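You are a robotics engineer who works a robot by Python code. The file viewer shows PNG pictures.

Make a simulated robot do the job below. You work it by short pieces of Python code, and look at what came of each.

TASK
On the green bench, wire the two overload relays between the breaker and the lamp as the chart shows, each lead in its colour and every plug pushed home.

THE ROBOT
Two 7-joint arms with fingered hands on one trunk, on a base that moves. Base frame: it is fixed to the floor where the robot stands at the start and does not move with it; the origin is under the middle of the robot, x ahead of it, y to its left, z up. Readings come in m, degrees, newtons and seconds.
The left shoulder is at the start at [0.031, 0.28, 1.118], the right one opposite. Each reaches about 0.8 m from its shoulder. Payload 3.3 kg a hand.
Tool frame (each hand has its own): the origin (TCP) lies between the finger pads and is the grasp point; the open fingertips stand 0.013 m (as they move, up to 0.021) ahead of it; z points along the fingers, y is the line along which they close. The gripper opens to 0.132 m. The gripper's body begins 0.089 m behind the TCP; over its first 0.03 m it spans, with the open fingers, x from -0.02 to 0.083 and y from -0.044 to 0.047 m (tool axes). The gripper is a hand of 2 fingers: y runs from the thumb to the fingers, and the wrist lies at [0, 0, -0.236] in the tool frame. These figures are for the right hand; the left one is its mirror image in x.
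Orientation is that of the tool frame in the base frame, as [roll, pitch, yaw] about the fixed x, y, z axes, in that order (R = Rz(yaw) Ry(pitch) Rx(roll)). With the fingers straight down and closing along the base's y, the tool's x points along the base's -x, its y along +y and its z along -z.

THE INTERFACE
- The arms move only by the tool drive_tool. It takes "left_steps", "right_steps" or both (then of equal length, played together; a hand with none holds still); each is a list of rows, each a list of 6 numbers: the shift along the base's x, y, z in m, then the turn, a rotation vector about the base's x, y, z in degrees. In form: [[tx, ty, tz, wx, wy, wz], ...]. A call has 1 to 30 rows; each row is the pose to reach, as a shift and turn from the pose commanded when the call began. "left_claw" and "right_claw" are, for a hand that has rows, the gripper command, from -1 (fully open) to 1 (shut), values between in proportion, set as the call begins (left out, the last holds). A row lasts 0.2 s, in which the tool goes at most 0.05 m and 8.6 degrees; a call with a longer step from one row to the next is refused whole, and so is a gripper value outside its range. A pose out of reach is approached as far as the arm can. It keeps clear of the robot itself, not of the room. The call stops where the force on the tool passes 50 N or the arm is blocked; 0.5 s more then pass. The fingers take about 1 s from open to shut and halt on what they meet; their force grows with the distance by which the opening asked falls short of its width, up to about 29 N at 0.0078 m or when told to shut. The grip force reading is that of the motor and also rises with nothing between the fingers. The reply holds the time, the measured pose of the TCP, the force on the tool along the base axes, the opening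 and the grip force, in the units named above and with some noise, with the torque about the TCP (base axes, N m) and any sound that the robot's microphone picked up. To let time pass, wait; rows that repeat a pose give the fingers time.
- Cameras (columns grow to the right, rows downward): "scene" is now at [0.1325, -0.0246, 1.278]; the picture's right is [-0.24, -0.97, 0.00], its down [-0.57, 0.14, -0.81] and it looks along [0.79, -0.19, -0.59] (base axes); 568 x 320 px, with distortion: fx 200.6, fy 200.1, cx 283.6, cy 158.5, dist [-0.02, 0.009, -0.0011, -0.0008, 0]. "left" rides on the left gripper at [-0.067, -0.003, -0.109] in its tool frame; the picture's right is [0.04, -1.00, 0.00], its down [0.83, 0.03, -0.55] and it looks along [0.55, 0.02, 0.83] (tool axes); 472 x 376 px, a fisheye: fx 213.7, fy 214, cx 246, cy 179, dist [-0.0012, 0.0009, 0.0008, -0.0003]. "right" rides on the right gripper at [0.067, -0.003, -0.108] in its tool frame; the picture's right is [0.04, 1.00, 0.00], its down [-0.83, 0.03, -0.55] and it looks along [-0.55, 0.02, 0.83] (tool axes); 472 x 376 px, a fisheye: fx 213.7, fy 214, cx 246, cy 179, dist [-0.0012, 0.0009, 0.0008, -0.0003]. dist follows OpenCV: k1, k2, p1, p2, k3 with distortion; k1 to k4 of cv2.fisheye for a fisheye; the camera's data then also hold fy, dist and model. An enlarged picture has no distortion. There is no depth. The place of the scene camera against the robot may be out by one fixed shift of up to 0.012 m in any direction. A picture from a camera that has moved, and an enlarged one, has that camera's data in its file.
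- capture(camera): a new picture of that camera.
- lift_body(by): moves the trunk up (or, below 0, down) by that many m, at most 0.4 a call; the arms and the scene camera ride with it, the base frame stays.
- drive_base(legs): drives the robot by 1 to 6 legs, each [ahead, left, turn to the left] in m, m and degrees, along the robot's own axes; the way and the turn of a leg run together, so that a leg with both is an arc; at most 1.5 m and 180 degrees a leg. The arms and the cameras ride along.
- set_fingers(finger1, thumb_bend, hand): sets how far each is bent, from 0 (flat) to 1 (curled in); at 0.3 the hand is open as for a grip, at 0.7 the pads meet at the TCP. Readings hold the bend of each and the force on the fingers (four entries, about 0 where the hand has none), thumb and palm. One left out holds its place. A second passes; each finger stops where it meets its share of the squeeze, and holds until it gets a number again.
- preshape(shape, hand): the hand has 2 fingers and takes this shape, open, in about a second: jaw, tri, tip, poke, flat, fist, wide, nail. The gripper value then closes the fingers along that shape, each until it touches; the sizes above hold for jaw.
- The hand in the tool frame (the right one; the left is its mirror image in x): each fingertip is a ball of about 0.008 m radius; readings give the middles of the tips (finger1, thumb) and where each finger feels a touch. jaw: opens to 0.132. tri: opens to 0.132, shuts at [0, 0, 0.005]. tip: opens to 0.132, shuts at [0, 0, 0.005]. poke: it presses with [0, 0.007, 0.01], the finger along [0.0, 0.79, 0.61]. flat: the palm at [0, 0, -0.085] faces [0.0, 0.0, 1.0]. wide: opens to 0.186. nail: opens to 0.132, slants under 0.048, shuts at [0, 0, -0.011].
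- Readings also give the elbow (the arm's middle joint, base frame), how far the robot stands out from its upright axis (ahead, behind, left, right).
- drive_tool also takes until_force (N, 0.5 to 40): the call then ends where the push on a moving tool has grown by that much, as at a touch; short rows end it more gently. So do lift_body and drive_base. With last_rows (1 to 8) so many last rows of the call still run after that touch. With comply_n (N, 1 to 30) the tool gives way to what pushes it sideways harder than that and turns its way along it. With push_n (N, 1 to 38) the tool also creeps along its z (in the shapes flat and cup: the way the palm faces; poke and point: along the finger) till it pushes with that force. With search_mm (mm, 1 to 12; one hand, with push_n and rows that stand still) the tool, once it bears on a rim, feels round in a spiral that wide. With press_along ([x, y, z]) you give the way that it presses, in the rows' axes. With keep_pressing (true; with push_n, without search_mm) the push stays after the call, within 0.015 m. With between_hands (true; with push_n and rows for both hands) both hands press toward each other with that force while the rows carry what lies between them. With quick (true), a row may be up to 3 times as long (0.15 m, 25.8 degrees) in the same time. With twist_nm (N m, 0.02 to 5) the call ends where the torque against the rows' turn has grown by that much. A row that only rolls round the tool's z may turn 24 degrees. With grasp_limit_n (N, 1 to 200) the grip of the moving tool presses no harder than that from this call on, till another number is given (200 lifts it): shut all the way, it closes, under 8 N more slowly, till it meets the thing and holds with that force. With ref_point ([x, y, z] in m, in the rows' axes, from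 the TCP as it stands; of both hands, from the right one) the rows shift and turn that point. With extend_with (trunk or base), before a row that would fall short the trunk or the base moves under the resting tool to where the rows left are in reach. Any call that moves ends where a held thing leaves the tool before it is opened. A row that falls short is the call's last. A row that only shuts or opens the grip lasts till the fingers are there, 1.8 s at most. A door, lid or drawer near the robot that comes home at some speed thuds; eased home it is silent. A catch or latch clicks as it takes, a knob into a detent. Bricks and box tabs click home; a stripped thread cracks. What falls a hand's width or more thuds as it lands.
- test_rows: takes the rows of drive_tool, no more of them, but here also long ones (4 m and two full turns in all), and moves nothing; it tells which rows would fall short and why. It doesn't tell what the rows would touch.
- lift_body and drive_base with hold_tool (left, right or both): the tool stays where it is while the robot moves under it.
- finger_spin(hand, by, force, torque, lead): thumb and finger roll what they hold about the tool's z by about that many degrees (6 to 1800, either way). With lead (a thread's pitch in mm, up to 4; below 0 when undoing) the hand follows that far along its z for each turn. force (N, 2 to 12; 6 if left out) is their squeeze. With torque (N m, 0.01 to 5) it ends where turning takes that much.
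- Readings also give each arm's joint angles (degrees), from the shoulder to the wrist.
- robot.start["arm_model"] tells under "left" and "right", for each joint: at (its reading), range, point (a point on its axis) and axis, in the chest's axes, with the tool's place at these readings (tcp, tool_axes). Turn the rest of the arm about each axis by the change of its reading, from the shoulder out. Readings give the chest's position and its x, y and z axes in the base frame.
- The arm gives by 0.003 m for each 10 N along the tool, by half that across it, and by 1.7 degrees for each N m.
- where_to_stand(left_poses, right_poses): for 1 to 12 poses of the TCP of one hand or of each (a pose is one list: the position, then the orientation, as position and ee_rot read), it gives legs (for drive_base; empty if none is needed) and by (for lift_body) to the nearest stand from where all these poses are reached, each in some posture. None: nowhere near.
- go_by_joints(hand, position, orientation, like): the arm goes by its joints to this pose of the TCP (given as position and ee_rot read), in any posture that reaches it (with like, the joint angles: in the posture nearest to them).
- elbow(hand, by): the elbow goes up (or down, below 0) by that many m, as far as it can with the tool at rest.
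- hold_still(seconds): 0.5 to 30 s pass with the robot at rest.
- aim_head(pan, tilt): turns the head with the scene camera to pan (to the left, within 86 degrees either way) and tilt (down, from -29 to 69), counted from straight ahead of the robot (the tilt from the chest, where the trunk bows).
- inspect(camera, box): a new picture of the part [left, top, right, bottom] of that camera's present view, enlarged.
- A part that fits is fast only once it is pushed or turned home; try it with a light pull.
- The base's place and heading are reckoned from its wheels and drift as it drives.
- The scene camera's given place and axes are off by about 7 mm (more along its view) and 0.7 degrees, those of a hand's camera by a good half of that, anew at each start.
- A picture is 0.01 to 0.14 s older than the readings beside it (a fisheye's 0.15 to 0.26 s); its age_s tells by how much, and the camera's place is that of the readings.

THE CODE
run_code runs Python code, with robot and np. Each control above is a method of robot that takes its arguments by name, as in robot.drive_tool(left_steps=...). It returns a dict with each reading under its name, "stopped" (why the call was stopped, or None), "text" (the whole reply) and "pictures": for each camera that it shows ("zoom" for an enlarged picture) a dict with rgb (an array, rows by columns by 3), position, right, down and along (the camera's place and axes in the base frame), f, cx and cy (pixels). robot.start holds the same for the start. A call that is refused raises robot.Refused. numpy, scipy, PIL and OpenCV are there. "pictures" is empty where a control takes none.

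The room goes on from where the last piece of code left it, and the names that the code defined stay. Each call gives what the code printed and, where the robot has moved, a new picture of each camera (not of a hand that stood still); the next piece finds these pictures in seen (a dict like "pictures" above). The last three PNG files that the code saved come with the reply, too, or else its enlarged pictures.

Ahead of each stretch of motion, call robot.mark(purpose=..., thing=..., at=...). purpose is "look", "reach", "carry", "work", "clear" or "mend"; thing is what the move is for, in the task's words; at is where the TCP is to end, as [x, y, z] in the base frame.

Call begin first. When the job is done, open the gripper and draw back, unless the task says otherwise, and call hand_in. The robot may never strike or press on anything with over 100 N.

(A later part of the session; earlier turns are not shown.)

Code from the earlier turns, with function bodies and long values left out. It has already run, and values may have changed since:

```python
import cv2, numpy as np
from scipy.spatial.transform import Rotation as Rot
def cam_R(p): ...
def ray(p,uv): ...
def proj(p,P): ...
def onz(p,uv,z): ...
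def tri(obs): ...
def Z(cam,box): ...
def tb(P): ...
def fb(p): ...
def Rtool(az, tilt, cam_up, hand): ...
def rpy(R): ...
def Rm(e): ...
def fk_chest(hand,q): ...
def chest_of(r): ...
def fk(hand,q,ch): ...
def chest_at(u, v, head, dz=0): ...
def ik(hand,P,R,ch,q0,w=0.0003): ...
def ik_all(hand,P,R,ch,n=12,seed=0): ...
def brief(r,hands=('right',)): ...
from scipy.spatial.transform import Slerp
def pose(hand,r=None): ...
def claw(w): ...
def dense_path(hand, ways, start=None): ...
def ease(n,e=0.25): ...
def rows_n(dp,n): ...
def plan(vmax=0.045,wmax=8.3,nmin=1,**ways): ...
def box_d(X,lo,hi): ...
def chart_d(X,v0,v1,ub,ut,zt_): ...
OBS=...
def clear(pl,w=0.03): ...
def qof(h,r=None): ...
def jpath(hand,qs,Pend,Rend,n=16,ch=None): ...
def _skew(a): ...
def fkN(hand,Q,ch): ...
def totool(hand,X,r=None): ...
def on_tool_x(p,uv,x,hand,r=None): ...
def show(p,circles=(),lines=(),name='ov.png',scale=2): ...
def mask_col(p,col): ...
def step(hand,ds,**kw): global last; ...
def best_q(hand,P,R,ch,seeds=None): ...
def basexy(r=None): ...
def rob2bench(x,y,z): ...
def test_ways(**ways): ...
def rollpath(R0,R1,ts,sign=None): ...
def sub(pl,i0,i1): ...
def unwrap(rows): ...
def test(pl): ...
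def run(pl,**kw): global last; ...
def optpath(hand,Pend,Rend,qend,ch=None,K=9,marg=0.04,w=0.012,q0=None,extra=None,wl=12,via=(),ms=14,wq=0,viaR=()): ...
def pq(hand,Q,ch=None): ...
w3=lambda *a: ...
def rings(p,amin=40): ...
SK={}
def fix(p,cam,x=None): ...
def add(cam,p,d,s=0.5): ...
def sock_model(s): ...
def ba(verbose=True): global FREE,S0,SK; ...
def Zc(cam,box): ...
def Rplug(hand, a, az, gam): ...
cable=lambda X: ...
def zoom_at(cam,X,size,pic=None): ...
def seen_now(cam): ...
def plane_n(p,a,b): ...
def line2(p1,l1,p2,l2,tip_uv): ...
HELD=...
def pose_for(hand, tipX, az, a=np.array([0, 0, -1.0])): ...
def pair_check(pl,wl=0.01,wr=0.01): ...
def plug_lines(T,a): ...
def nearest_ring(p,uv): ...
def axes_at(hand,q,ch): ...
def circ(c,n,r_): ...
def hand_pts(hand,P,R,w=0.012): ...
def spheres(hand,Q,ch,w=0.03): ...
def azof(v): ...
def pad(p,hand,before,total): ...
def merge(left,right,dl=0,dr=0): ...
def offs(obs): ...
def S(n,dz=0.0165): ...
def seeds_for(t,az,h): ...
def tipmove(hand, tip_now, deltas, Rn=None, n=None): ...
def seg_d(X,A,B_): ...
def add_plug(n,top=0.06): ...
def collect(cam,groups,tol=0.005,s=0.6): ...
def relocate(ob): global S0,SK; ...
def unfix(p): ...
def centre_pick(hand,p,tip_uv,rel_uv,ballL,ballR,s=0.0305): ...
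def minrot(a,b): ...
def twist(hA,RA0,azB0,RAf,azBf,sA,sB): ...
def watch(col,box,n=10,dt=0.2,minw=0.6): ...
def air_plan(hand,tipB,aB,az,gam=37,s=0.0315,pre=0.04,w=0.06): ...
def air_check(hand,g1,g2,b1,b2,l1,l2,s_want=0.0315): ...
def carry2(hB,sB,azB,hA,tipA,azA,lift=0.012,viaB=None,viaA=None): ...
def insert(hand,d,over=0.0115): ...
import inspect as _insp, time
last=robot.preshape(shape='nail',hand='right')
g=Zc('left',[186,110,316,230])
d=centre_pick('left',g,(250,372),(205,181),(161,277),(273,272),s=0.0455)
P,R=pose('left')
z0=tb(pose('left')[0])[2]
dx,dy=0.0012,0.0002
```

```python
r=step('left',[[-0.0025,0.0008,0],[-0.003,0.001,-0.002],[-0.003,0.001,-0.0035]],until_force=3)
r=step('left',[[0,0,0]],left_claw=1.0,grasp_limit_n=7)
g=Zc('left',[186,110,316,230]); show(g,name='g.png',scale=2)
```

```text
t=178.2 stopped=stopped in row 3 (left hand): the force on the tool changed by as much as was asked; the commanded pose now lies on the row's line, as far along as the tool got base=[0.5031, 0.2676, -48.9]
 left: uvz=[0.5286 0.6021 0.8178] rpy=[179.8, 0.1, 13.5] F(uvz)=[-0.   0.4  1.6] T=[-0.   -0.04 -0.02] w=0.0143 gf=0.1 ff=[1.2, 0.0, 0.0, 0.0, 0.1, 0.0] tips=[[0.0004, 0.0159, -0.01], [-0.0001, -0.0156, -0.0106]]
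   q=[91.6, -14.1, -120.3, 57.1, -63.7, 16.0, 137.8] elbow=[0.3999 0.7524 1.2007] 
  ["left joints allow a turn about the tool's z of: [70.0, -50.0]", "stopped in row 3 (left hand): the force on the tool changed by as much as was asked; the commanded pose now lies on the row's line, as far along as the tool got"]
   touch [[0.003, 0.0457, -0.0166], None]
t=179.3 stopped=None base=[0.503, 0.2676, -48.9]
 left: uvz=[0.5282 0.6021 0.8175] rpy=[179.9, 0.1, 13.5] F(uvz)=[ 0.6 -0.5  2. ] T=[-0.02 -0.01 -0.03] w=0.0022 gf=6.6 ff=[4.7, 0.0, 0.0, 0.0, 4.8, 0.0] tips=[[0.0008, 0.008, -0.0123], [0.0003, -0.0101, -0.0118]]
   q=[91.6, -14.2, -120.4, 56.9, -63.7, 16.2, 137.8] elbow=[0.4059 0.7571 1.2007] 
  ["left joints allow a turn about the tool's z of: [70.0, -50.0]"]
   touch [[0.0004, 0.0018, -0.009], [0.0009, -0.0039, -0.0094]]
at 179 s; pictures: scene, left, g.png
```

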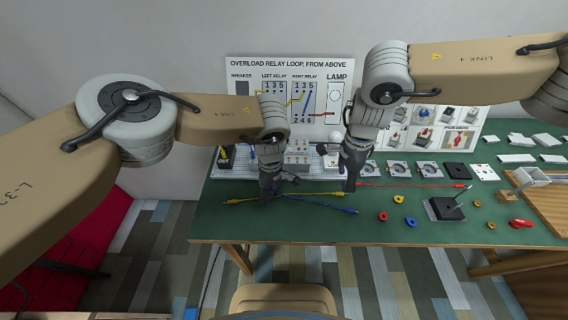

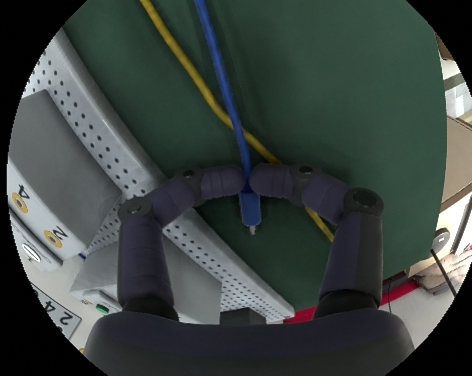

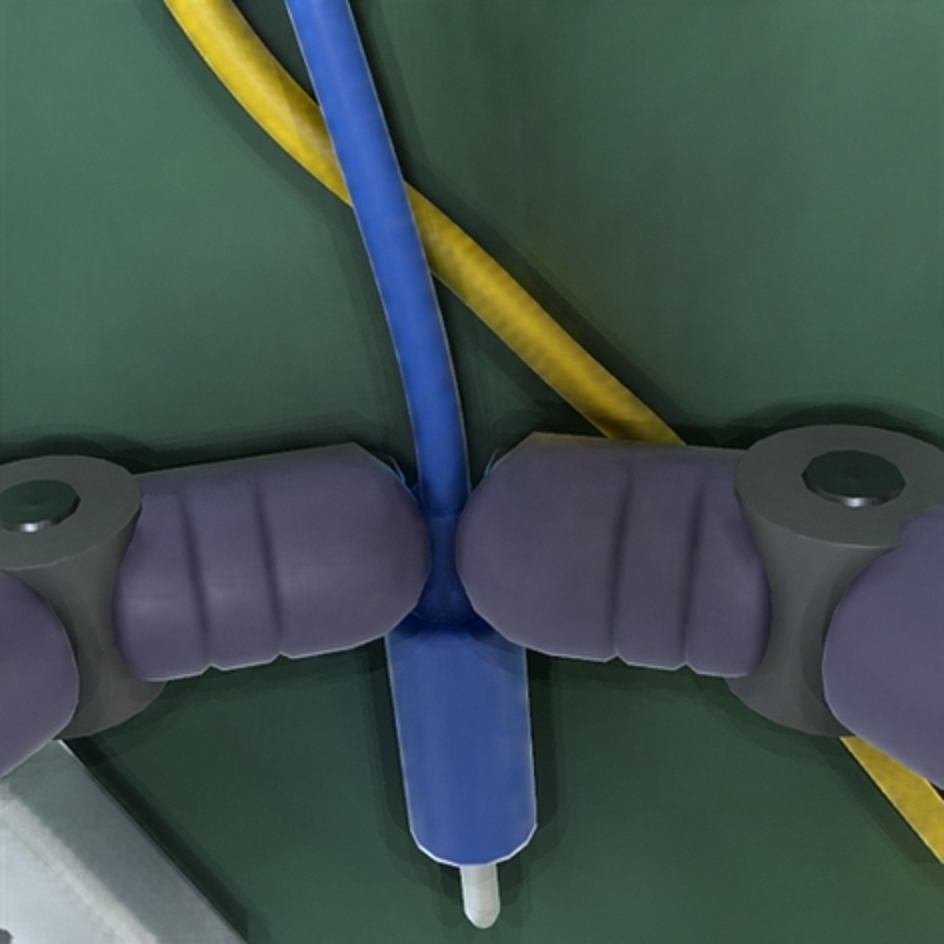

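```python
P,R=pose('left'); ch=chest_of(last)
Rn=Rtool(-104,0,True,'left'); Pn=fb([0.468,0.609,0.8185])
print(best_q('left',Pn,Rn,ch,seeds=[qof('left')]))
print(best_q('left',fb([0.472,0.623,0.8165]),Rtool(-101,0,True,'left'),ch,seeds=[qof('left')]))
sl=Slerp([0,1],Rot.from_matrix([R,Rn]))
ways=[(fb([0.527,0.602,0.828]),R),(fb([0.515,0.605,0.834]),sl(0.3).as_matrix()),(fb([0.485,0.609,0.834]),sl(0.8).as_matrix()),(fb([0.470,0.609,0.826]),Rn),(Pn,Rn)]
pl=plan(left=ways,vmax=0.012); test(pl); clear(pl,0.003)
```

```text
(array([  88.9557,   -6.3449, -109.8945,   77.4839,  -70.2773,    1.97  ,  158.7072]), np.float64(4.2267125334213894e-05), np.float64(13.292777449527932))
(array([  88.6626,   -3.7785, -109.7422,   78.857 ,  -70.2544,    1.2005,  160.4281]), np.float64(4.4470137206512475e-05), np.float64(11.571907896432066))
10 rows: ['every row is in reach', 'left fingertips at the last pose, as now bent (base frame): [[0.771, 0.011, 0.83], [0.764, 0.028, 0.831]]']
left clear {'bench': (-0.013, 9, 0), 'Lrelay': (0.023, 0, 4), 'Rrelay': (0.021, 0, 4), 'Lmid': (0.055, 0, 4), 'Rmid': (0.055, 0, 4), 'board': (0.012, 0, 2), 'arch2': (0.045, 0, 10)}
at 179 s; pictures: scene
```

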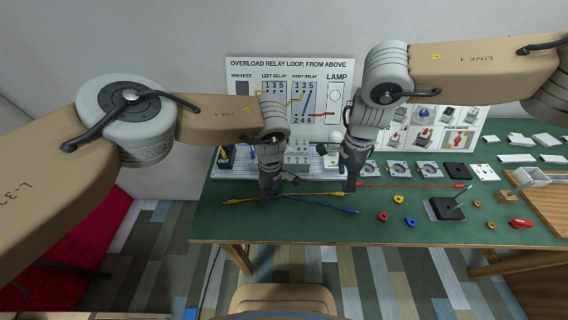

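```python
Rn=Rtool(-106,0,True,'left'); sl=Slerp([0,1],Rot.from_matrix([R,Rn]))
ways=[(fb([0.527,0.602,0.828]),R),(fb([0.515,0.605,0.834]),sl(0.3).as_matrix()),(fb([0.487,0.608,0.834]),sl(0.8).as_matrix()),(fb([0.472,0.608,0.826]),Rn),(fb([0.470,0.608,0.8185]),Rn)]
pl=plan(left=ways,vmax=0.012)
robot.mark(purpose='carry',thing='blue lead, off the yellow lead',at=ways[-1][0].round(3).tolist())
r=run(pl)
```

```text
t=181.6 stopped=None base=[0.503, 0.2676, -48.9]
 left: uvz=[0.4699 0.61   0.8175] rpy=[-180.0, 0.0, 23.3] F(uvz)=[-0.2  0.2  0.5] T=[0.   0.   0.01] w=0.0014 gf=7.2 ff=[4.8, 0.1, 0.0, 0.0, 4.8, 0.0] tips=[[0.0001, 0.0068, -0.0113], [0.0003, -0.0101, -0.0118]]
   q=[90.3, -6.2, -111.3, 79.3, -68.9, 2.7, 158.8] elbow=[0.4068 0.7895 1.1971] 
  ["left joints allow a turn about the tool's z of: [150.0, -20.0]"]
   touch left [[0.0004, 0.0017, -0.0087], [0.001, -0.0035, -0.0104]]
at 182 s; pictures: scene, left
```

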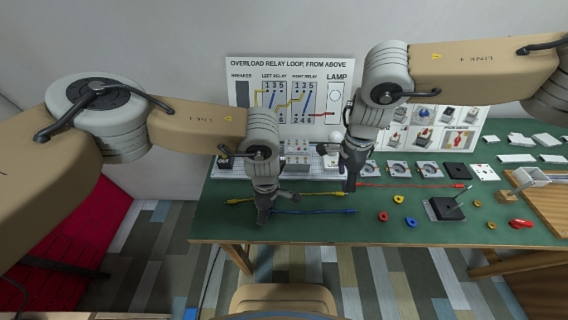

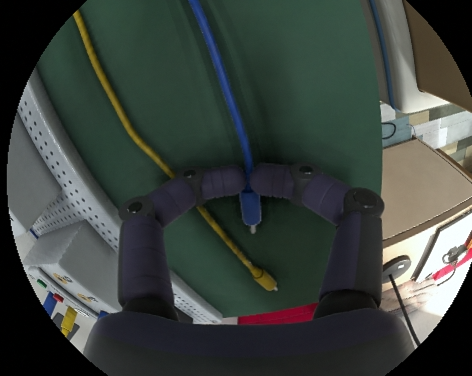

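```python
g=Zc('right',[186,70,306,200]); show(g,name='g.png',scale=2)
print(HELD)
ch=chest_of(last); print(tb(ch[0]), basexy())
HELD['right']=dict(tip=w3(-0.0305,0,-0.0085),a=w3(-1,0,0))
HELD['left']=dict(tip=w3(-0.018,0,0.03),a=w3(-0.59,0,0.807))
for Pt in ([0.535,0.52,1.19],[0.535,0.52,1.23],[0.55,0.53,1.23]):
    Q,c=optpath('right',fb(Pt),None,w3(100,35,-70,118,-50,-15,100),K=8,wq=0.03,q0=w3(89,14,-109,80,-70,1,161)); Pq,Rq=pq('right',Q[-1:])
    RA0=Rq[0]; RAf=pose_for('right',SK['L4'],30)[1]
    print([(az,round(twist('right',RA0,az,RAf,-45,'L4','R3'))) for az in (-20,-35,-50,-65,-80,-95)])
```

```text
{'left': {'tip': array([ 0.0315, -0.0013, -0.0085]), 'a': array([ 0.9995, -0.03  ,  0.    ])}, 'right': {'tip': array([0.0182, 0.0001, 0.0294]), 'a': array([ 0.5899, -0.006 ,  0.8075])}}
[0.1177 0.5587 1.2118] (array([0.1076, 0.5595]), 2.200000000000003)
[104.  43. -70. 126. -56.  -8. 103.] [0.535 0.52  1.19 ] z [ 0.48  0.74 -0.48] cam [-0.88  0.37 -0.3 ] elb [0.37 0.11 1.27]
[(-20, 20), (-35, 5), (-50, -10), (-65, -25), (-80, -40), (-95, -55)]
[106.  44. -67. 126. -54.  -8. 103.] [0.535 0.52  1.23 ] z [ 0.51  0.76 -0.41] cam [-0.85  0.39 -0.34] elb [0.36 0.1  1.28]
[(-20, 16), (-35, 1), (-50, -14), (-65, -29), (-80, -44), (-95, -59)]
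[105.  42. -68. 123. -54. -10. 103.] [0.55 0.53 1.23] z [ 0.52  0.76 -0.39] cam [-0.85  0.42 -0.31] elb [0.37 0.11 1.28]
[(-20, 17), (-35, 2), (-50, -13), (-65, -28), (-80, -43), (-95, -58)]
at 182 s; pictures: g.png
```

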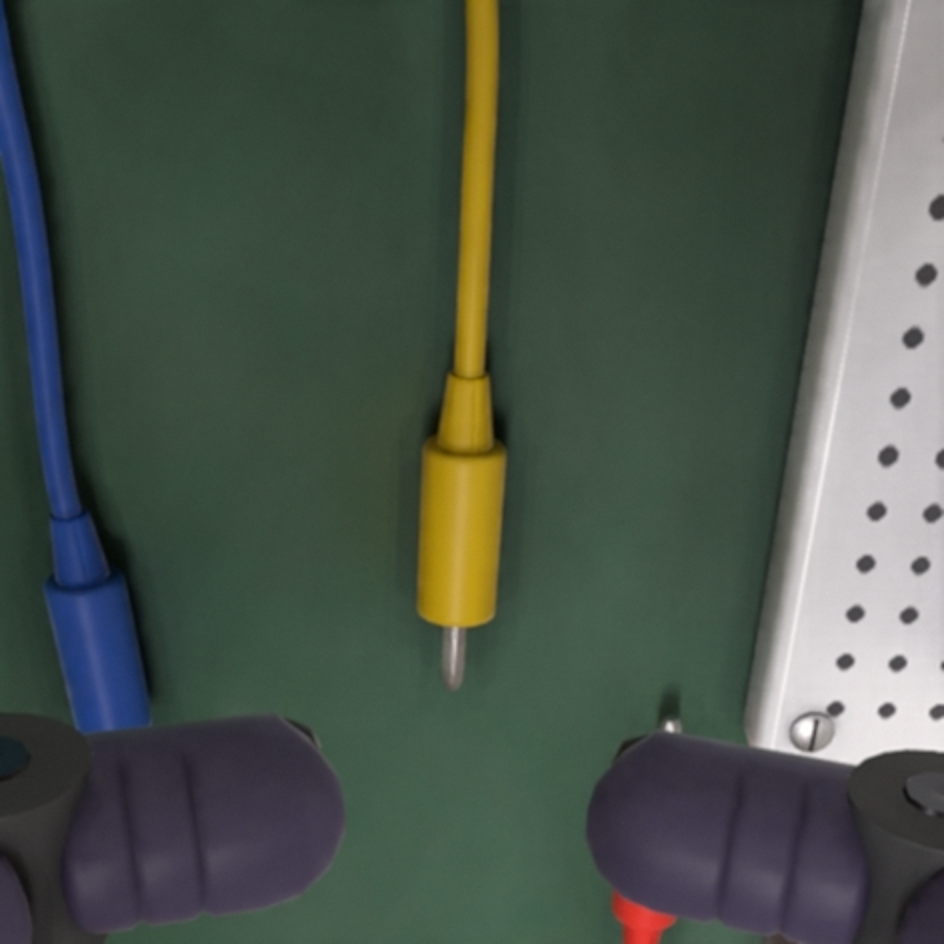

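```python
T_,E_=onz(g,[(227,344),(236,188)],0.826); print(tb(T_),tb(E_),azof(T_-E_),np.linalg.norm(T_-E_))
print('board',tb(onz(g,[(432,2),(395,200),(373,365)],0.821)))
aY=(T_-E_)/np.linalg.norm(T_-E_); GY=T_-aY*0.0305; print(tb(GY))
down=w3(0,0,-1)
for pl_ in ([0.475,0.55,0.965],[0.49,0.58,0.965]):
  for az in (-30,-40,-50,-60):
    RB=Rplug('left',down,az,37); h=fb([np.cos(np.radians(az)),np.sin(np.radians(az)),0])
    o=[]
    for back in (0,0.1):
        q,e,m=best_q('left',fb(pl_)-h*back,RB,ch,seeds=[[100,25,-100,100,-55,-20,30]]); o.append((q.round(0).tolist(),round(e,4),round(m)))
    print(pl_,az,o)
for az in (-35,-45,-55):
    Pf,Rf=pose_for('left',SK['R3']+[0,0,0.012],az); q,e,m=best_q('left',Pf,Rf,ch,seeds=[[100,25,-100,100,-55,-20,30]]); print('R3',az,q.round(0),round(e,4),round(m))
    Pf,Rf=pose_for('left',SK['R3']-[0,0,0.014],az); q,e,m=best_q('left',Pf,Rf,ch,seeds=[[100,25,-100,100,-55,-20,30]]); print('   in',az,q.round(0),round(e,4),round(m))
    clear({'left':dict(P=[Pf],R=[Rf])},0.012)
for az in (20,30,40):
    Pf,Rf=pose_for('right',SK['L4']-[0,0,0.014],az); q,e,m=best_q('right',Pf,Rf,ch,seeds=[[20,20,-40,100,10,0,110]]); print('L4',az,q.round(0),round(e,4),round(m))
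    clear({'right':dict(P=[Pf],R=[Rf])},0.012)
```

```text
[0.5272 0.3744 0.826 ] [0.5273 0.424  0.826 ] -90.06156322594566 0.04951173701264628
board [[0.5734 0.4712 0.821 ]
 [0.5733 0.4215 0.821 ]
 [0.5762 0.3663 0.821 ]]
[0.5273 0.4049 0.826 ]
[0.475, 0.55, 0.965] -30 [([114.0, -5.0, -109.0, 120.0, -62.0, -28.0, 92.0], np.float64(0.0), 18), ([137.0, -20.0, -118.0, 144.0, -51.0, -34.0, 126.0], np.float64(0.0019), 0)]
[0.475, 0.55, 0.965] -40 [([108.0, 4.0, -106.0, 121.0, -58.0, -28.0, 72.0], np.float64(0.0), 23), ([140.0, -12.0, -135.0, 144.0, -21.0, -37.0, 91.0], np.float64(0.005), 0)]
[0.475, 0.55, 0.965] -50 [([102.0, 12.0, -101.0, 120.0, -55.0, -26.0, 52.0], np.float64(0.0), 24), ([116.0, 19.0, -117.0, 144.0, -44.0, -34.0, 63.0], np.float64(0.0007), 0)]
[0.475, 0.55, 0.965] -60 [([97.0, 17.0, -97.0, 118.0, -53.0, -20.0, 34.0], np.float64(0.0), 26), ([99.0, 35.0, -99.0, 139.0, -53.0, -23.0, 36.0], np.float64(0.0001), 5)]
[0.49, 0.58, 0.965] -30 [([112.0, 3.0, -110.0, 122.0, -60.0, -29.0, 86.0], np.float64(0.0), 22), ([147.0, -21.0, -135.0, 144.0, -23.0, -35.0, 111.0], np.float64(0.0074), 0)]
[0.49, 0.58, 0.965] -40 [([106.0, 12.0, -105.0, 123.0, -57.0, -28.0, 65.0], np.float64(0.0), 21), ([138.0, -2.0, -143.0, 144.0, -14.0, -36.0, 76.0], np.float64(0.0076), 0)]
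[0.49, 0.58, 0.965] -50 [([100.0, 19.0, -100.0, 121.0, -54.0, -24.0, 45.0], np.float64(0.0), 23), ([106.0, 33.0, -107.0, 144.0, -53.0, -30.0, 52.0], np.float64(0.0002), 0)]
[0.49, 0.58, 0.965] -60 [([96.0, 24.0, -96.0, 118.0, -52.0, -17.0, 28.0], np.float64(0.0), 26), ([96.0, 43.0, -96.0, 137.0, -53.0, -18.0, 27.0], np.float64(0.0001), 7)]
R3 -35 [ 85.  -3. -87.  55. -54. -19.  13.] 0.0 20
   in -35 [ 79.  -3. -82.  53. -52. -23.   6.] 0.0 20
left clear {'Lrelay': (0.038, 0, 3), 'Rrelay': (0.01, 0, 0), 'Lmid': (0.039, 0, 3), 'Rmid': (0.002, 0, 0), 'board': (0.059, 0, 0), 'plugL3': (0.038, 0, 5), 'plugL2': (0.048, 0, 8), 'arch2': (0.008, 0, 7)}
R3 -45 [ 85.  -2. -88.  53. -52.  -9.   2.] 0.0 21
   in -45 [ 81.  -2. -85.  50. -50. -12.  -3.] 0.0 21
left clear {'Lrelay': (0.039, 0, 3), 'Rrelay': (0.01, 0, 0), 'Lmid': (0.043, 0, 3), 'Rmid': (0.001, 0, 0), 'board': (0.059, 0, 0), 'plugL1': (0.059, 0, 7), 'loop1': (0.052, 0, 7), 'plugL3': (0.039, 0, 7), 'plugL2': (0.028, 0, 8), 'arch2': (-0.0, 0, 8)}
R3 -55 [ 87.  -2. -92.  46. -50.   3.  -8.] 0.0 21
   in -55 [ 83.  -3. -91.  43. -49.   2. -12.] 0.0 20
left clear {'Lrelay': (0.041, 0, 3), 'Rrelay': (0.01, 0, 0), 'Lmid': (0.043, 0, 8), 'Rmid': (0.001, 0, 0), 'board': (0.059, 0, 0), 'plugL1': (0.051, 0, 8), 'loop1': (0.04, 0, 8), 'plugL3': (0.034, 0, 7), 'plugL2': (0.011, 0, 8), 'arch2': (-0.019, 0, 8)}
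L4 20 [ 26. -11. -75.  58.  51.  -8. 114.] 0.0001 12
right clear {'bench': (0.03, 0, 12), 'Lrelay': (0.004, 0, 2), 'Rrelay': (0.009, 0, 4), 'Lmid': (-0.003, 0, 0), 'Rmid': (0.026, 0, 4), 'board': (0.038, 0, 9), 'plugL1': (0.042, 0, 1), 'loop1': (0.051, 0, 1), 'plugL3': (0.034, 0, 0), 'plugL2': (-0.006, 0, 1), 'arch2': (0.018, 0, 1)}
L4 30 [ 26.  -3. -69.  67.  37.  -5. 114.] 0.0 20
right clear {'bench': (0.03, 0, 12), 'Lrelay': (0.004, 0, 2), 'Rrelay': (0.008, 0, 4), 'Lmid': (-0.003, 0, 0), 'Rmid': (0.017, 0, 4), 'board': (0.034, 0, 9), 'plugL1': (0.042, 0, 0), 'loop1': (0.053, 0, 1), 'plugL3': (0.032, 0, 0), 'plugL2': (-0.007, 0, 1), 'arch2': (0.018, 0, 1)}
L4 40 [ 25.   2. -60.  71.  18.   1. 113.] 0.0 25
right clear {'bench': (0.03, 0, 12), 'Lrelay': (0.004, 0, 2), 'Rrelay': (0.007, 0, 4), 'Lmid': (-0.004, 0, 2), 'Rmid': (0.008, 0, 4), 'board': (0.029, 0, 9), 'plugL1': (0.039, 0, 0), 'loop1': (0.052, 0, 0), 'plugL3': (0.03, 0, 0), 'plugL2': (-0.007, 0, 1), 'arch2': (0.018, 0, 1)}
at 182 s; pictures: none, as the robot has not moved
```

```python
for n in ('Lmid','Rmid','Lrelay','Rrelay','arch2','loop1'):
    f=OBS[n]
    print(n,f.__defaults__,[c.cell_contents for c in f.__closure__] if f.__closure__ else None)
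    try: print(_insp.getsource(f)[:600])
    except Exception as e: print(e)
print({k:tb(v).round(4).tolist() for k,v in SK.items()})
p=zoom_at('scene',fb([0.64,0.59,0.9]),0.16); show(p,name='s.png',scale=2)
g2=Zc('left',[100,130,400,330]); show(g2,name='g.png',scale=2)
```

```text
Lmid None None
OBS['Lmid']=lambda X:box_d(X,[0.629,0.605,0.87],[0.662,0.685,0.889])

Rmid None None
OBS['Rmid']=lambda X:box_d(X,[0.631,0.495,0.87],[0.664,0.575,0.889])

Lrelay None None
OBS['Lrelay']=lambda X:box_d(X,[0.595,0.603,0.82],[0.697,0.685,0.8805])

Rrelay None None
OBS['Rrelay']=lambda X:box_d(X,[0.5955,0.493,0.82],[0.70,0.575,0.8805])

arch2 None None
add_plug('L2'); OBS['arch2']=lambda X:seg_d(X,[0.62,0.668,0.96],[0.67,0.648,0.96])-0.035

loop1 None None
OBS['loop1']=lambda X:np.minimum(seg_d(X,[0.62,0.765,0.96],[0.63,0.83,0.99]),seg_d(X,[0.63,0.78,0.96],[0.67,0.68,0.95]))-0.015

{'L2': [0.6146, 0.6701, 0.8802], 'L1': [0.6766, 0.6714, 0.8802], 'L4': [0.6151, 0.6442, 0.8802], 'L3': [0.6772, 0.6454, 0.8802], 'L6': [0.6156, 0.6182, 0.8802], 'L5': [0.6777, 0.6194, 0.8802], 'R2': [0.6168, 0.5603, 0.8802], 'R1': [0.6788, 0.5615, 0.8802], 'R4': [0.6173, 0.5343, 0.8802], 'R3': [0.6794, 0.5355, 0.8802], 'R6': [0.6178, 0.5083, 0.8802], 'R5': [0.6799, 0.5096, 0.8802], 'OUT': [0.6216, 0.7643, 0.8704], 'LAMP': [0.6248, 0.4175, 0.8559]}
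at 182 s; pictures: s.png, g.png
```

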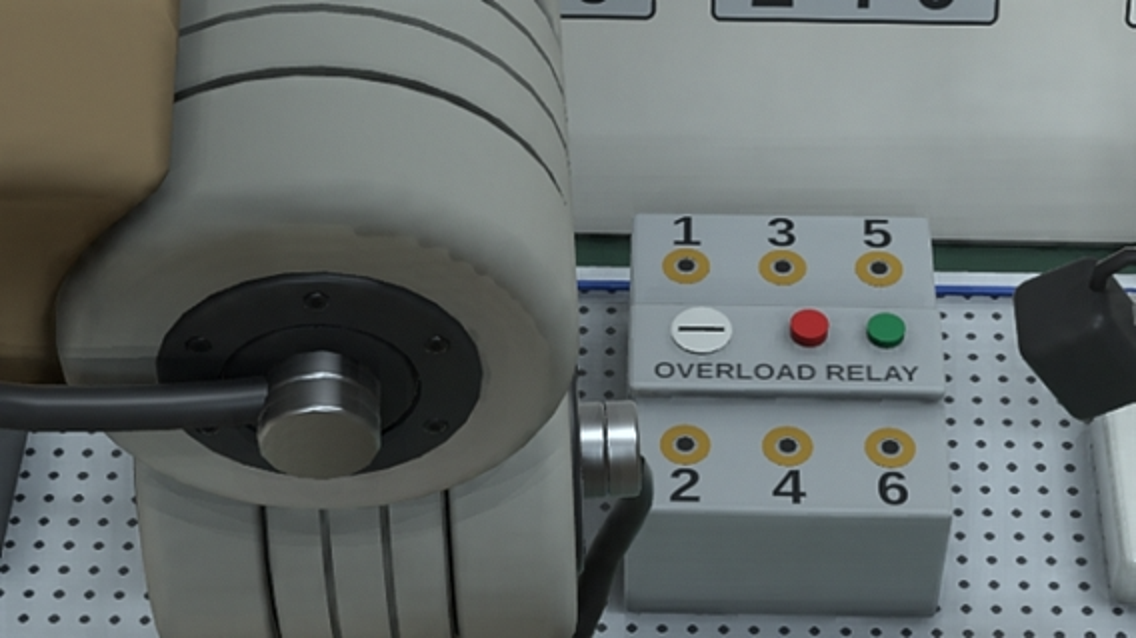

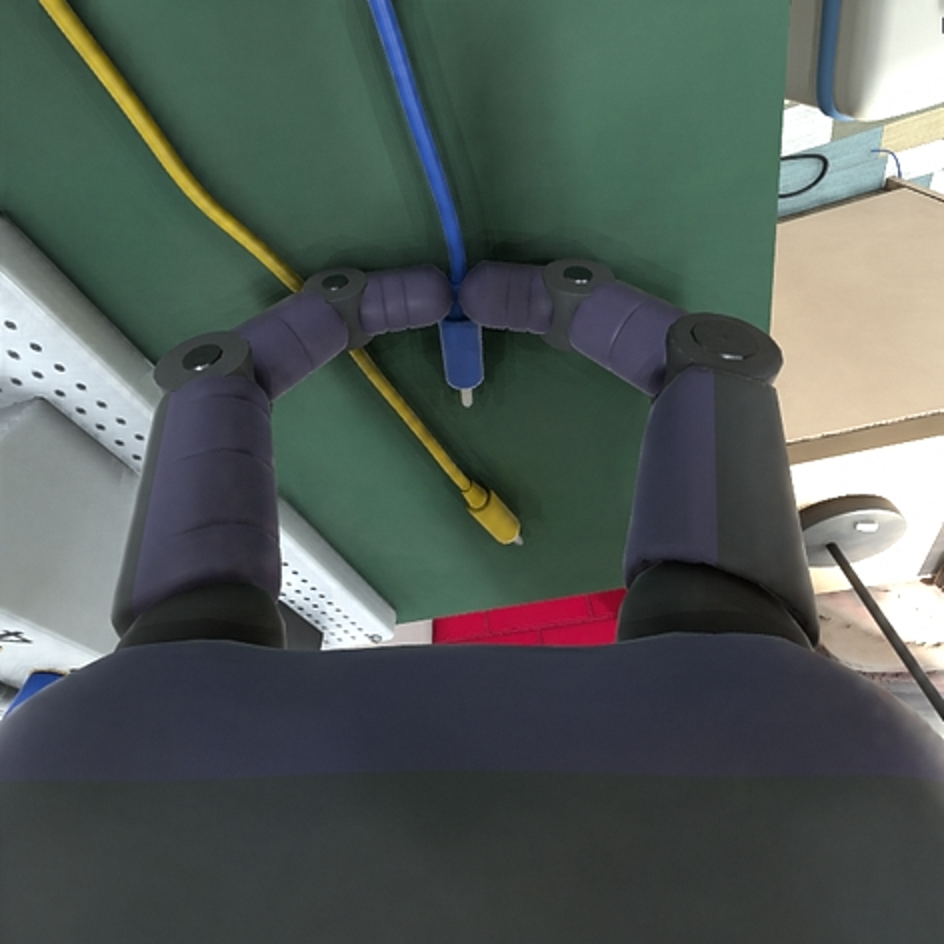

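```python
OBS['Lmid']=lambda X:box_d(X,[0.629,0.605,0.87],[0.662,0.685,0.889])
ch=chest_of(last)
Pw=fb([0.435,0.655,0.945]); Rw=Rplug('left',down,-47,37)
qw,e,m=best_q('left',Pw,Rw,ch,seeds=[[100,25,-100,100,-55,-20,30]]); print(qw.round(0),e,m)
P,R=pose('left')
Q,c=optpath('left',Pw,Rw,qw,K=8,marg=0.02,w=0.016,via=[(1,P+[0,0,0.03],300)],viaR=[(1,R,20)],ms=8); pq('left',Q)
wL=jpath('left',Q,Pw,Rw,n=16)
GY=T_-aY*0.0325
Rk=Rtool(90,0,True,'right'); Pk=GY+fb([-0.001,0,0]); Pk[2]=0.829
pl=merge((wL,{}),([(Pk,Rk)],dict(vmax=0.012)),3,3)
clear(pl,0.018); pair_check(pl,0.018,0.02); test(pl)
print(tb(pl['left']['P'][:8]).round(3))
```

```text
[ 100.   31. -106.  141.  -55.  -35.   52.] 0.00012429969924063956 2.8098751771222794
[  92.   -5. -106.   80.  -74.    3.  158.] [0.47  0.61  0.848] z [ 0. -0. -1.] cam [-0.27 -0.96  0.  ] elb [0.41 0.8  1.21]
[  93.   -1. -102.   86.  -76.    1.  150.] [0.468 0.614 0.865] z [ 0.02 -0.03 -1.  ] cam [-0.43 -0.9   0.02] elb [0.42 0.81 1.21]
[ 93.   3. -99.  94. -76.  -2. 138.] [0.465 0.619 0.878] z [ 0.06 -0.08 -1.  ] cam [-0.66 -0.75  0.02] elb [0.42 0.84 1.22]
[ 93.   9. -97. 104. -75.  -7. 123.] [0.461 0.625 0.891] z [ 0.12 -0.14 -0.98] cam [-0.86 -0.5  -0.03] elb [0.42 0.86 1.22]
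[ 93.  14. -95. 114. -74. -13. 106.] [0.456 0.632 0.903] z [ 0.19 -0.21 -0.96] cam [-0.97 -0.19 -0.15] elb [0.41 0.89 1.22]
[ 92.  20. -94. 124. -72. -19.  89.] [0.45  0.639 0.916] z [ 0.26 -0.29 -0.92] cam [-0.94  0.12 -0.31] elb [0.4  0.92 1.21]
[ 91.  26. -93. 133. -70. -27.  71.] [0.443 0.646 0.93 ] z [ 0.34 -0.37 -0.87] cam [-0.79  0.39 -0.47] elb [0.39 0.95 1.21]
[ 89.  32. -92. 141. -68. -34.  53.] [0.435 0.655 0.945] z [ 0.41 -0.44 -0.8 ] cam [-0.55  0.58 -0.6 ] elb [0.38 0.98 1.2 ]
left clear {'bench': (-0.013, 2, 0), 'board': (0.052, 0, 4)}
right clear {'bench': (-0.002, 10, 0), 'lamp': (0.019, 10, 4), 'board': (0.008, 10, 2)}
hand gap, relief distance, cord needed: [(0.082, 0.217, 0.246), (0.082, 0.217, 0.246), (0.07, 0.202, 0.236), (0.096, 0.205, 0.243), (0.09, 0.215, 0.254), (0.097, 0.225, 0.265), (0.112, 0.233, 0.271), (0.13, 0.241, 0.28), (0.147, 0.252, 0.291), (0.158, 0.263, 0.304), (0.166, 0.271, 0.313)]
22 rows: ['every row is in reach', 'left fingertips at the last pose, as now bent (base frame): [[0.776, 0.079, 0.955], [0.793, 0.078, 0.956]]']
[[0.47  0.61  0.818]
 [0.47  0.61  0.818]
 [0.47  0.61  0.818]
 [0.472 0.61  0.841]
 [0.473 0.611 0.856]
 [0.471 0.614 0.864]
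 [0.469 0.616 0.872]
 [0.467 0.62  0.877]]
at 182 s; pictures: scene
```

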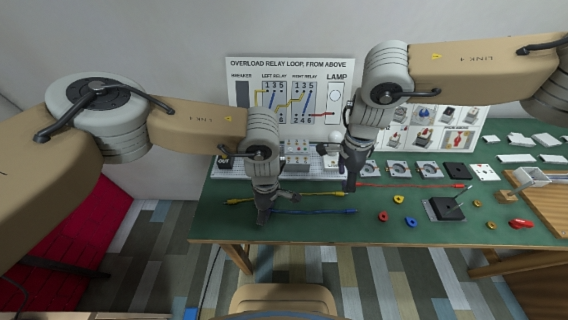

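```python
Pw=fb([0.446,0.652,0.935]); Rw=Rplug('left',down,-47,37)
qw,e,m=best_q('left',Pw,Rw,ch,seeds=[[100,25,-100,100,-55,-20,30]]); print(qw.round(0),e,m)
Q,c=optpath('left',Pw,Rw,qw,K=8,marg=0.02,w=0.016,via=[(1,P+[0,0,0.028],300)],viaR=[(1,R,20)],ms=8)
wL=jpath('left',Q,Pw,Rw,n=16)
pl=merge((wL,{}),([(Pk,Rk)],dict(vmax=0.012)),3,5)
robot.mark(purpose='reach',thing='yellow lead plug (right hand); left hand lets go of the blue lead',at=Pk.round(3).tolist())
if test(pl):
    run(pl,left_claw=claw(0.018),right_claw=claw(0.0175))
    g=Zc('right',[186,120,306,240]); show(g,name='g.png',scale=2)
```

```text
[  95.   32. -103.  138.  -56.  -35.   47.] 8.72575146163303e-05 6.3705243288277416
22 rows: ['every row is in reach', 'left fingertips at the last pose, as now bent (base frame): [[0.78, 0.069, 0.945], [0.797, 0.067, 0.946]]']
t=187.5 stopped=None base=[0.503, 0.2676, -48.9]
 left: uvz=[0.4462 0.6504 0.9356] rpy=[179.9, -37.1, -97.9] F(uvz)=[-0.1  0.1 -0.1] T=[0.01 0.01 0.03] w=0.0178 gf=0.2 ff=[0.0, 0.1, 0.0, 0.1, 0.1, 0.1] tips=[[-0.0001, 0.0165, -0.0116], [-0.0002, -0.0176, -0.0112]]
   q=[106.4, 28.0, -116.3, 138.7, -44.2, -35.4, 49.5] elbow=[0.3834 0.9588 1.2676]
 right: uvz=[0.5264 0.406  0.8274] rpy=[-179.9, -0.1, 39.0] F(uvz)=[ 0.8  0.4 -0.1] T=[-0.04  0.02  0.01] w=0.0174 gf=0.1 ff=[0.1, 0.0, 0.0, 0.1, 0.0, 0.0] tips=[[-0.0006, 0.0164, -0.0107], [-0.0002, -0.0157, -0.0109]]
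   q=[93.8, 14.0, -113.8, 85.1, -66.9, 4.3, 163.1] elbow=[0.4339 0.2428 1.2141] 
  ["left joints allow a turn about the tool's z of: [220.0, -120.0]", "right joints allow a turn about the tool's z of: [10.0, -350.0]"]
   touch left None
   touch right None
at 188 s; pictures: scene, right, left, g.png
```

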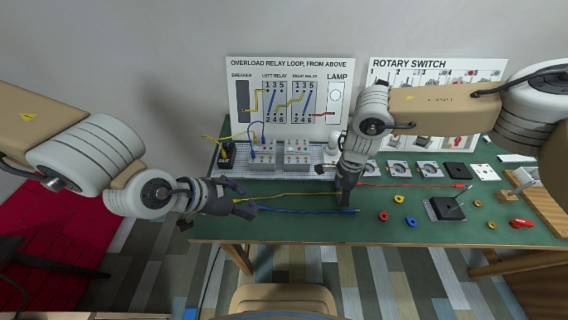

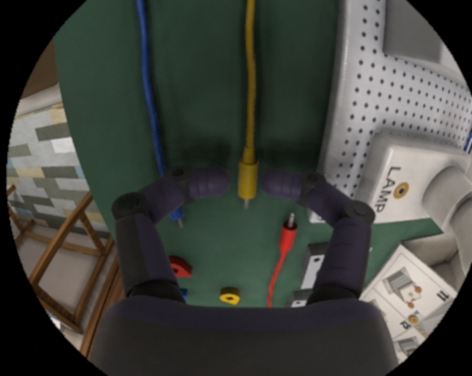

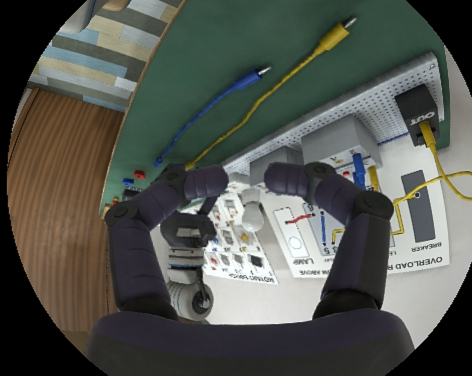

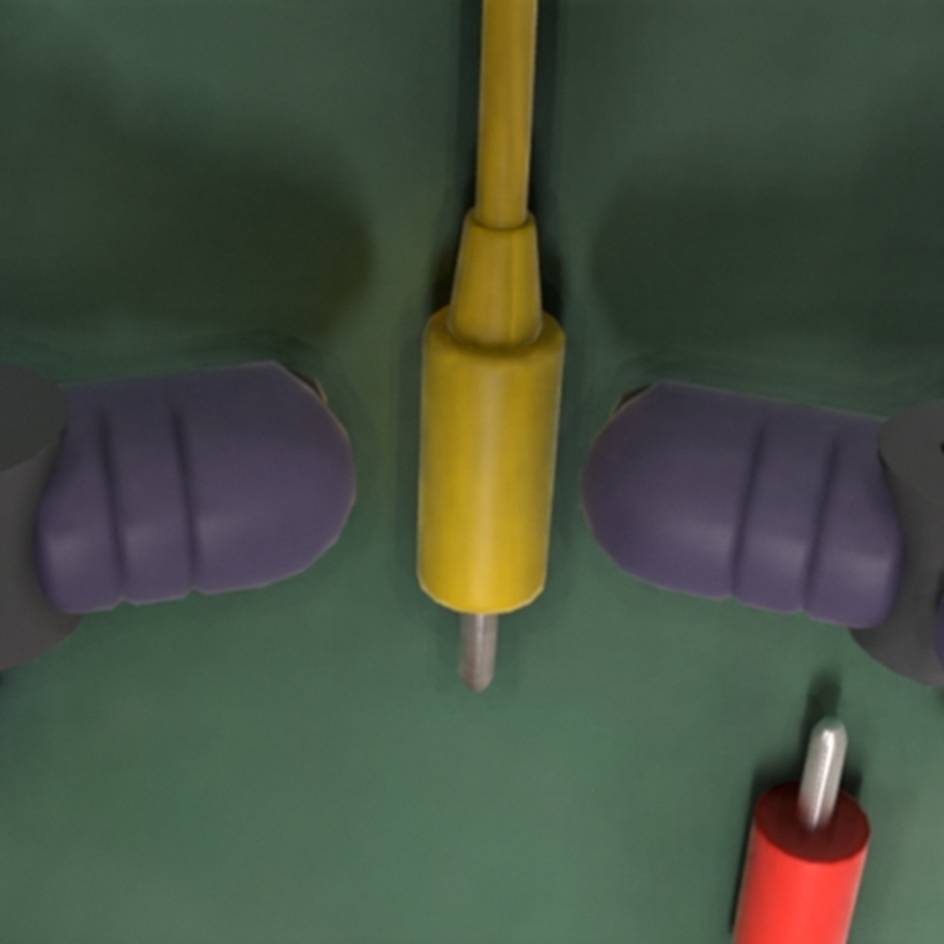

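```python
d=centre_pick('right',g,(238,344),(252,106),(178,240),(291,245),s=0.0325)
pr=fix(seen['right'],'right')
print('edge bottom',tb(onz(pr,[(337,20),(333,70),(325,125)],0.821)))
print('edge top',tb(onz(pr,[(348,20),(343,70),(335,125)],0.832)))
print(tb(onz(g,[(238,344),(252,106)],0.826)), tb(pose('right')[0]))
```

```text
len 0.050471747909082265 az -90.24795349953183 balls [[0.0, -0.01123260213894041, -0.01060407581637754], [0.0, 0.006797000276465302, -0.01110101781683806]] shift [0.002  0.0001]
edge bottom [[0.5711 0.5041 0.821 ]
 [0.5718 0.4736 0.821 ]
 [0.5724 0.4388 0.821 ]]
edge top [[0.5728 0.5033 0.832 ]
 [0.5731 0.475  0.832 ]
 [0.574  0.443  0.832 ]]
[[0.5261 0.3736 0.826 ]
 [0.5263 0.4241 0.826 ]] [0.5264 0.406  0.8274]
at 188 s; pictures: none, as the robot has not moved
```

```python
z0=tb(pose('right')[0])[2]
dx,dy=-0.0005,0.0
r=step('right',[[dx,dy,-0.004],[dx,dy,-0.008],[dx,dy,0.8175-z0],[dx,dy,0.8155-z0],[dx,dy,0.8135-z0]],until_force=3)
```

```text
t=189.2 stopped=stopped in row 5 (right hand): the force on the tool changed by as much as was asked; the commanded pose now lies on the row's line, as far along as the tool got base=[0.503, 0.2676, -48.9]
 right: uvz=[0.5266 0.4069 0.8171] rpy=[-179.9, -0.1, 39.0] F(uvz)=[-0.9 -0.6  2.2] T=[-0.01  0.02 -0.03] w=0.0182 gf=0.2 ff=[0.2, 0.0, 0.0, 0.1, 1.1, 0.1] tips=[[-0.0006, 0.0164, -0.0107], [0.0002, -0.017, -0.0121]]
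   q=[92.2, 13.6, -114.3, 83.8, -66.0, 3.4, 162.4] elbow=[0.4297 0.2475 1.205 ] 
  ["right joints allow a turn about the tool's z of: [20.0, -350.0]", "stopped in row 5 (right hand): the force on the tool changed by as much as was asked; the commanded pose now lies on the row's line, as far along as the tool got"]
   touch [None, [0.0003, -0.0166, -0.0033]]
at 189 s; pictures: scene, right
```

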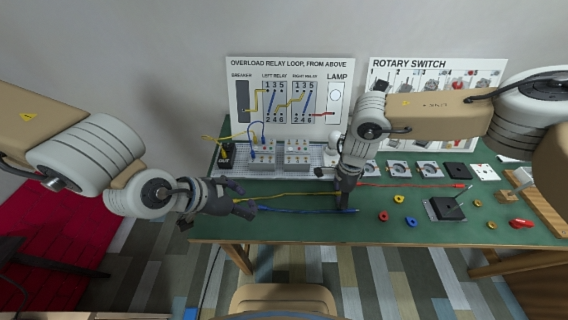

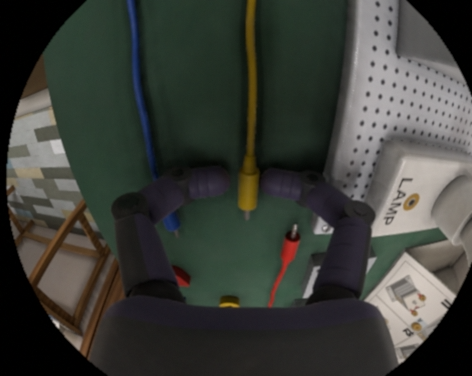

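```python
r=step('right',[[0,0,0]],right_claw=1.0,grasp_limit_n=8)
robot.mark(purpose='carry',thing='yellow lead',at=fb([0.56,0.53,1.2]).round(3).tolist())
r=step('right',[[0,0,0.004],[0,0,0.009],[0,0,0.014]],right_claw=1.0,grasp_limit_n=18)
g=Zc('right',[186,120,306,240]); show(g,name='g.png',scale=2)
```

```text
t=189.9 stopped=None base=[0.5031, 0.2676, -48.9]
 right: uvz=[0.5266 0.4071 0.8174] rpy=[180.0, -0.1, 39.0] F(uvz)=[ 0.6 -0.1 -0.3] T=[-0.01 -0.01 -0.03] w=0.01 gf=7.0 ff=[2.3, 0.0, 0.1, 0.0, 1.8, 0.0] tips=[[0.0001, 0.0124, -0.0107], [-0.0006, -0.0124, -0.0112]]
   q=[92.3, 13.6, -114.3, 83.8, -66.0, 3.4, 162.5] elbow=[0.4313 0.2444 1.2055] 
  ["right joints allow a turn about the tool's z of: [20.0, -350.0]"]
   touch [[0.0002, 0.0073, -0.0077], [0.0, -0.0061, -0.0077]]
t=191.0 stopped=None base=[0.503, 0.2676, -48.9]
 right: uvz=[0.5272 0.4073 0.8318] rpy=[-179.9, -0.1, 38.9] F(uvz)=[ 0.4 -0.3  0.7] T=[0.01 0.02 0.  ] w=0.0071 gf=17.7 ff=[12.9, 0.1, 0.0, 0.1, 13.3, 0.1] tips=[[0.0, 0.0103, -0.0123], [0.0003, -0.0116, -0.0118]]
   q=[93.9, 14.3, -113.1, 85.3, -67.6, 4.3, 163.1] elbow=[0.4323 0.2407 1.2128] 
  ["right joints allow a turn about the tool's z of: [10.0, -350.0]"]
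   touch [[-0.0002, 0.005, -0.0093], [0.0004, -0.0061, -0.0114]]
at 191 s; pictures: scene, right, g.png
```

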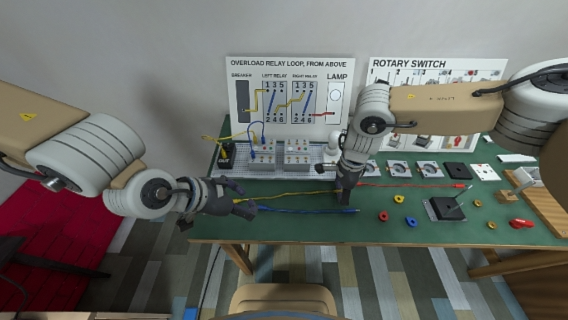

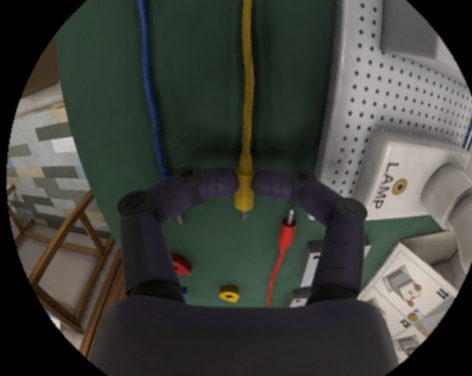

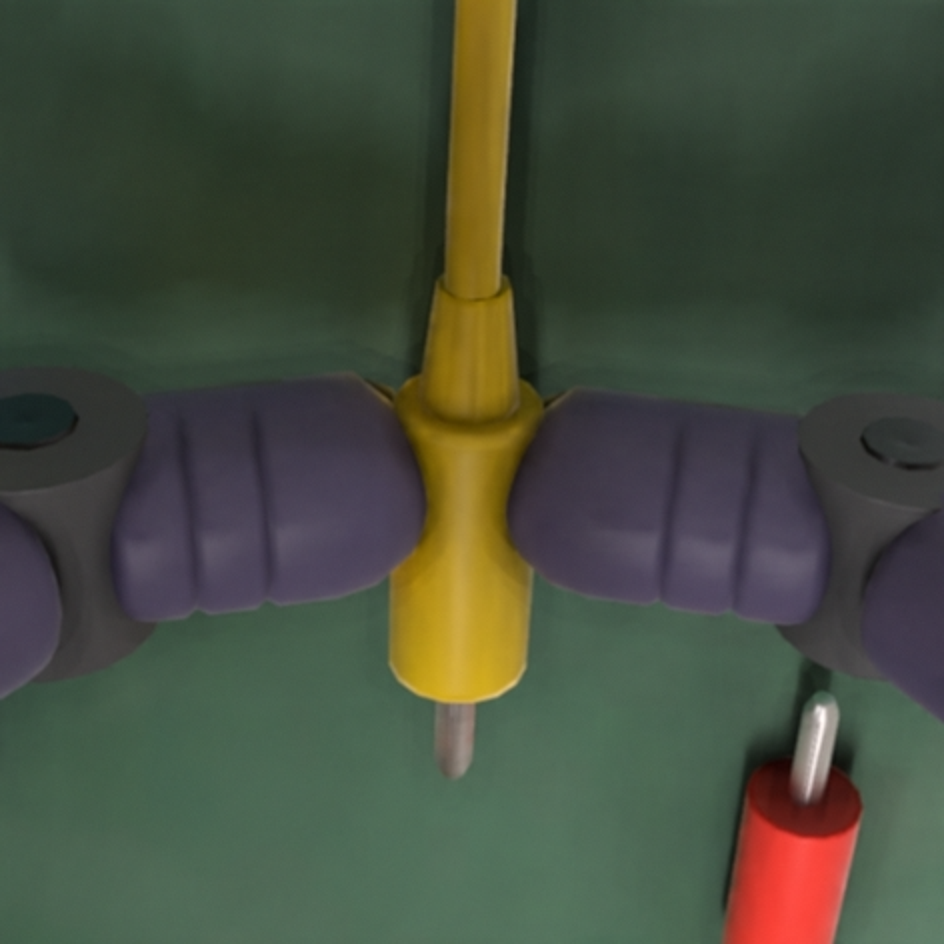

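```python
def on_tool_z(p,uv,z,hand):
    P,R=pose(hand); o=(p['position']-P)@R; v=np.atleast_2d(ray(p,uv))@R
    return o+v*((z-o[2])/v[:,2])[:,None]
tt=on_tool_z(g,[(227,388),(237,143)],-0.0085,'right'); print(tt,np.linalg.norm(tt[0]-tt[1]))
a_=(tt[0]-tt[1])/np.linalg.norm(tt[0]-tt[1]); HELD['right']=dict(tip=tt[0],a=a_); print(HELD['right'])
ch=chest_of(last); P,R=pose('right')
Phang=fb([0.562,0.535,1.205])
Q,c=optpath('right',Phang,None,w3(100,35,-70,118,-50,-15,100),K=8,wq=0.03,via=[(1,P+fb([0,0.005,0.04]),100),(6,fb([0.56,0.555,1.10]),w3(100,100,30))],viaR=[(1,R,10)],ms=10); Pq,Rq=pq('right',Q)
wR=jpath('right',Q,Phang,Rq[-1],n=16)
pl=plan(right=wR,vmax=0.025,wmax=6); test(pl); clear(pl,0.008)
Pl_,Rl_=pose('left'); n=len(pl['right']['P'])
pair_check({'left':dict(P=[Pl_]*n,R=[Rl_]*n),'right':pl['right']},0.03,0.008)
```

```text
[[-0.033  -0.0009 -0.0085]
 [ 0.0172 -0.0011 -0.0085]] 0.05010544437011014
{'tip': array([-0.033 , -0.0009, -0.0085]), 'a': array([-1.    ,  0.0037,  0.    ])}
[  97.   15. -108.   86.  -73.    7.  163.] [0.527 0.413 0.872] z [ 0.    0.01 -1.  ] cam [-0.01  1.    0.01] elb [0.43 0.24 1.23]
[  99.   17. -102.   89.  -74.    7.  158.] [0.535 0.439 0.913] z [ 0.05  0.1  -0.99] cam [-0.12  0.99  0.09] elb [0.43 0.23 1.25]
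[102.  19. -96.  94. -73.   6. 151.] [0.543 0.471 0.957] z [ 0.12  0.22 -0.97] cam [-0.3   0.94  0.18] elb [0.42 0.22 1.26]
[103.  22. -90.  98. -70.   3. 143.] [0.55  0.505 1.003] z [ 0.2   0.36 -0.91] cam [-0.49  0.84  0.22] elb [0.42 0.21 1.27]
[103.  24. -84. 103. -66.  -0. 134.] [0.556 0.535 1.051] z [ 0.28  0.49 -0.82] cam [-0.67  0.72  0.2 ] elb [0.41 0.19 1.27]
[103.  28. -79. 108. -61.  -4. 124.] [0.56  0.554 1.101] z [ 0.36  0.61 -0.71] cam [-0.8   0.59  0.11] elb [0.41 0.18 1.27]
[103.  33. -74. 114. -57.  -8. 115.] [0.562 0.549 1.153] z [ 0.44  0.69 -0.58] cam [-0.86  0.5  -0.05] elb [0.4  0.15 1.27]
[103.  39. -70. 120. -54. -11. 105.] [0.562 0.535 1.205] z [ 0.52  0.74 -0.44] cam [-0.86  0.45 -0.25] elb [0.38 0.12 1.27]
26 rows: ['every row is in reach', 'right fingertips at the last pose, as now bent (base frame): [[0.762, -0.098, 1.219], [0.753, -0.105, 1.2]]']
right clear {'bench': (0.012, 0, 0), 'lamp': (0.031, 0, 4), 'board': (0.022, 0, 2)}
hand gap, relief distance, cord needed: [(0.158, 0.258, 0.297), (0.16, 0.241, 0.276), (0.161, 0.213, 0.241), (0.16, 0.192, 0.216), (0.155, 0.18, 0.199), (0.156, 0.174, 0.19), (0.162, 0.177, 0.191), (0.166, 0.187, 0.2), (0.168, 0.204, 0.216), (0.182, 0.229, 0.239), (0.202, 0.256, 0.264), (0.219, 0.276, 0.283), (0.232, 0.29, 0.296)]
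at 191 s; pictures: scene
```

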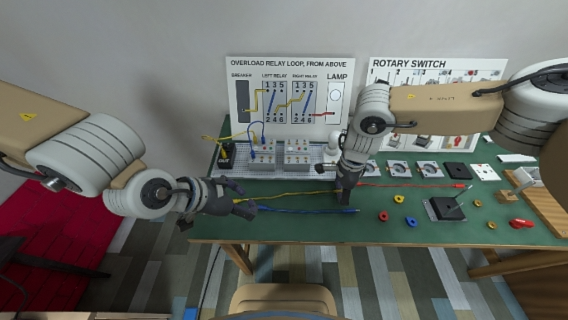

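```python
last=robot.preshape(shape='jaw',hand='left'); brief(last,('left',))
pl=plan(right=wR,vmax=0.025,wmax=6); n=len(pl['right']['P'])
Pl_,Rl_=pose('left')
pl['left']=dict(P=np.array([Pl_]*n),R=np.array([Rl_]*n),rows=np.zeros((n,6)))
r=run(pl,left_claw=claw(0.028))
```

```text
t=191.9 stopped=None base=[0.503, 0.2676, -48.9]
 left: uvz=[0.4463 0.6505 0.9357] rpy=[179.9, -37.1, -97.9] F(uvz)=[ 0.4 -0.5  0.2] T=[-0.01  0.01 -0.03] w=0.1259 gf=0.0 ff=[0.0, 0.0, 0.1, 0.1, 0.1, 0.0] tips=[[-0.0003, 0.0726, 0.0051], [-0.0003, -0.0744, 0.0045]]
   q=[106.4, 28.0, -116.3, 138.7, -44.3, -35.4, 49.5] elbow=[0.3837 0.9601 1.2687] 
  []
t=197.6 stopped=None base=[0.503, 0.2676, -48.9]
 right: uvz=[0.5603 0.5339 1.2032] rpy=[116.6, 14.2, 100.7] F(uvz)=[-0.  -0.4 -0.4] T=[-0.   -0.02 -0.02] w=0.0071 gf=18.2 ff=[13.3, 0.0, 0.1, 0.0, 13.1, 0.0] tips=[[0.0002, 0.0104, -0.0126], [0.0003, -0.0116, -0.0118]]
   q=[116.3, 41.8, -88.2, 122.0, -40.9, -9.8, 108.9] elbow=[0.3552 0.1148 1.3161]
 left: uvz=[0.4462 0.65   0.9358] rpy=[179.9, -37.1, -97.9] F(uvz)=[ 0.1 -0.5 -0.1] T=[-0.    0.04  0.03] w=0.0275 gf=0.0 ff=[0.1, 0.1, 0.1, 0.0, 0.0, 0.0] tips=[[-0.0002, 0.0223, 0.0051], [0.0002, -0.0216, 0.0048]]
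   q=[106.0, 28.1, -116.4, 138.4, -44.0, -35.6, 48.9] elbow=[0.3831 0.963  1.2706] 
  ["left joints allow a turn about the tool's z of: [220.0, -120.0]", "right joints allow a turn about the tool's z of: [60.0, -280.0]"]
   touch right [[-0.0006, 0.0049, -0.0099], [-0.0005, -0.0063, -0.0107]]
   touch left None
at 198 s; pictures: scene, right, left
```

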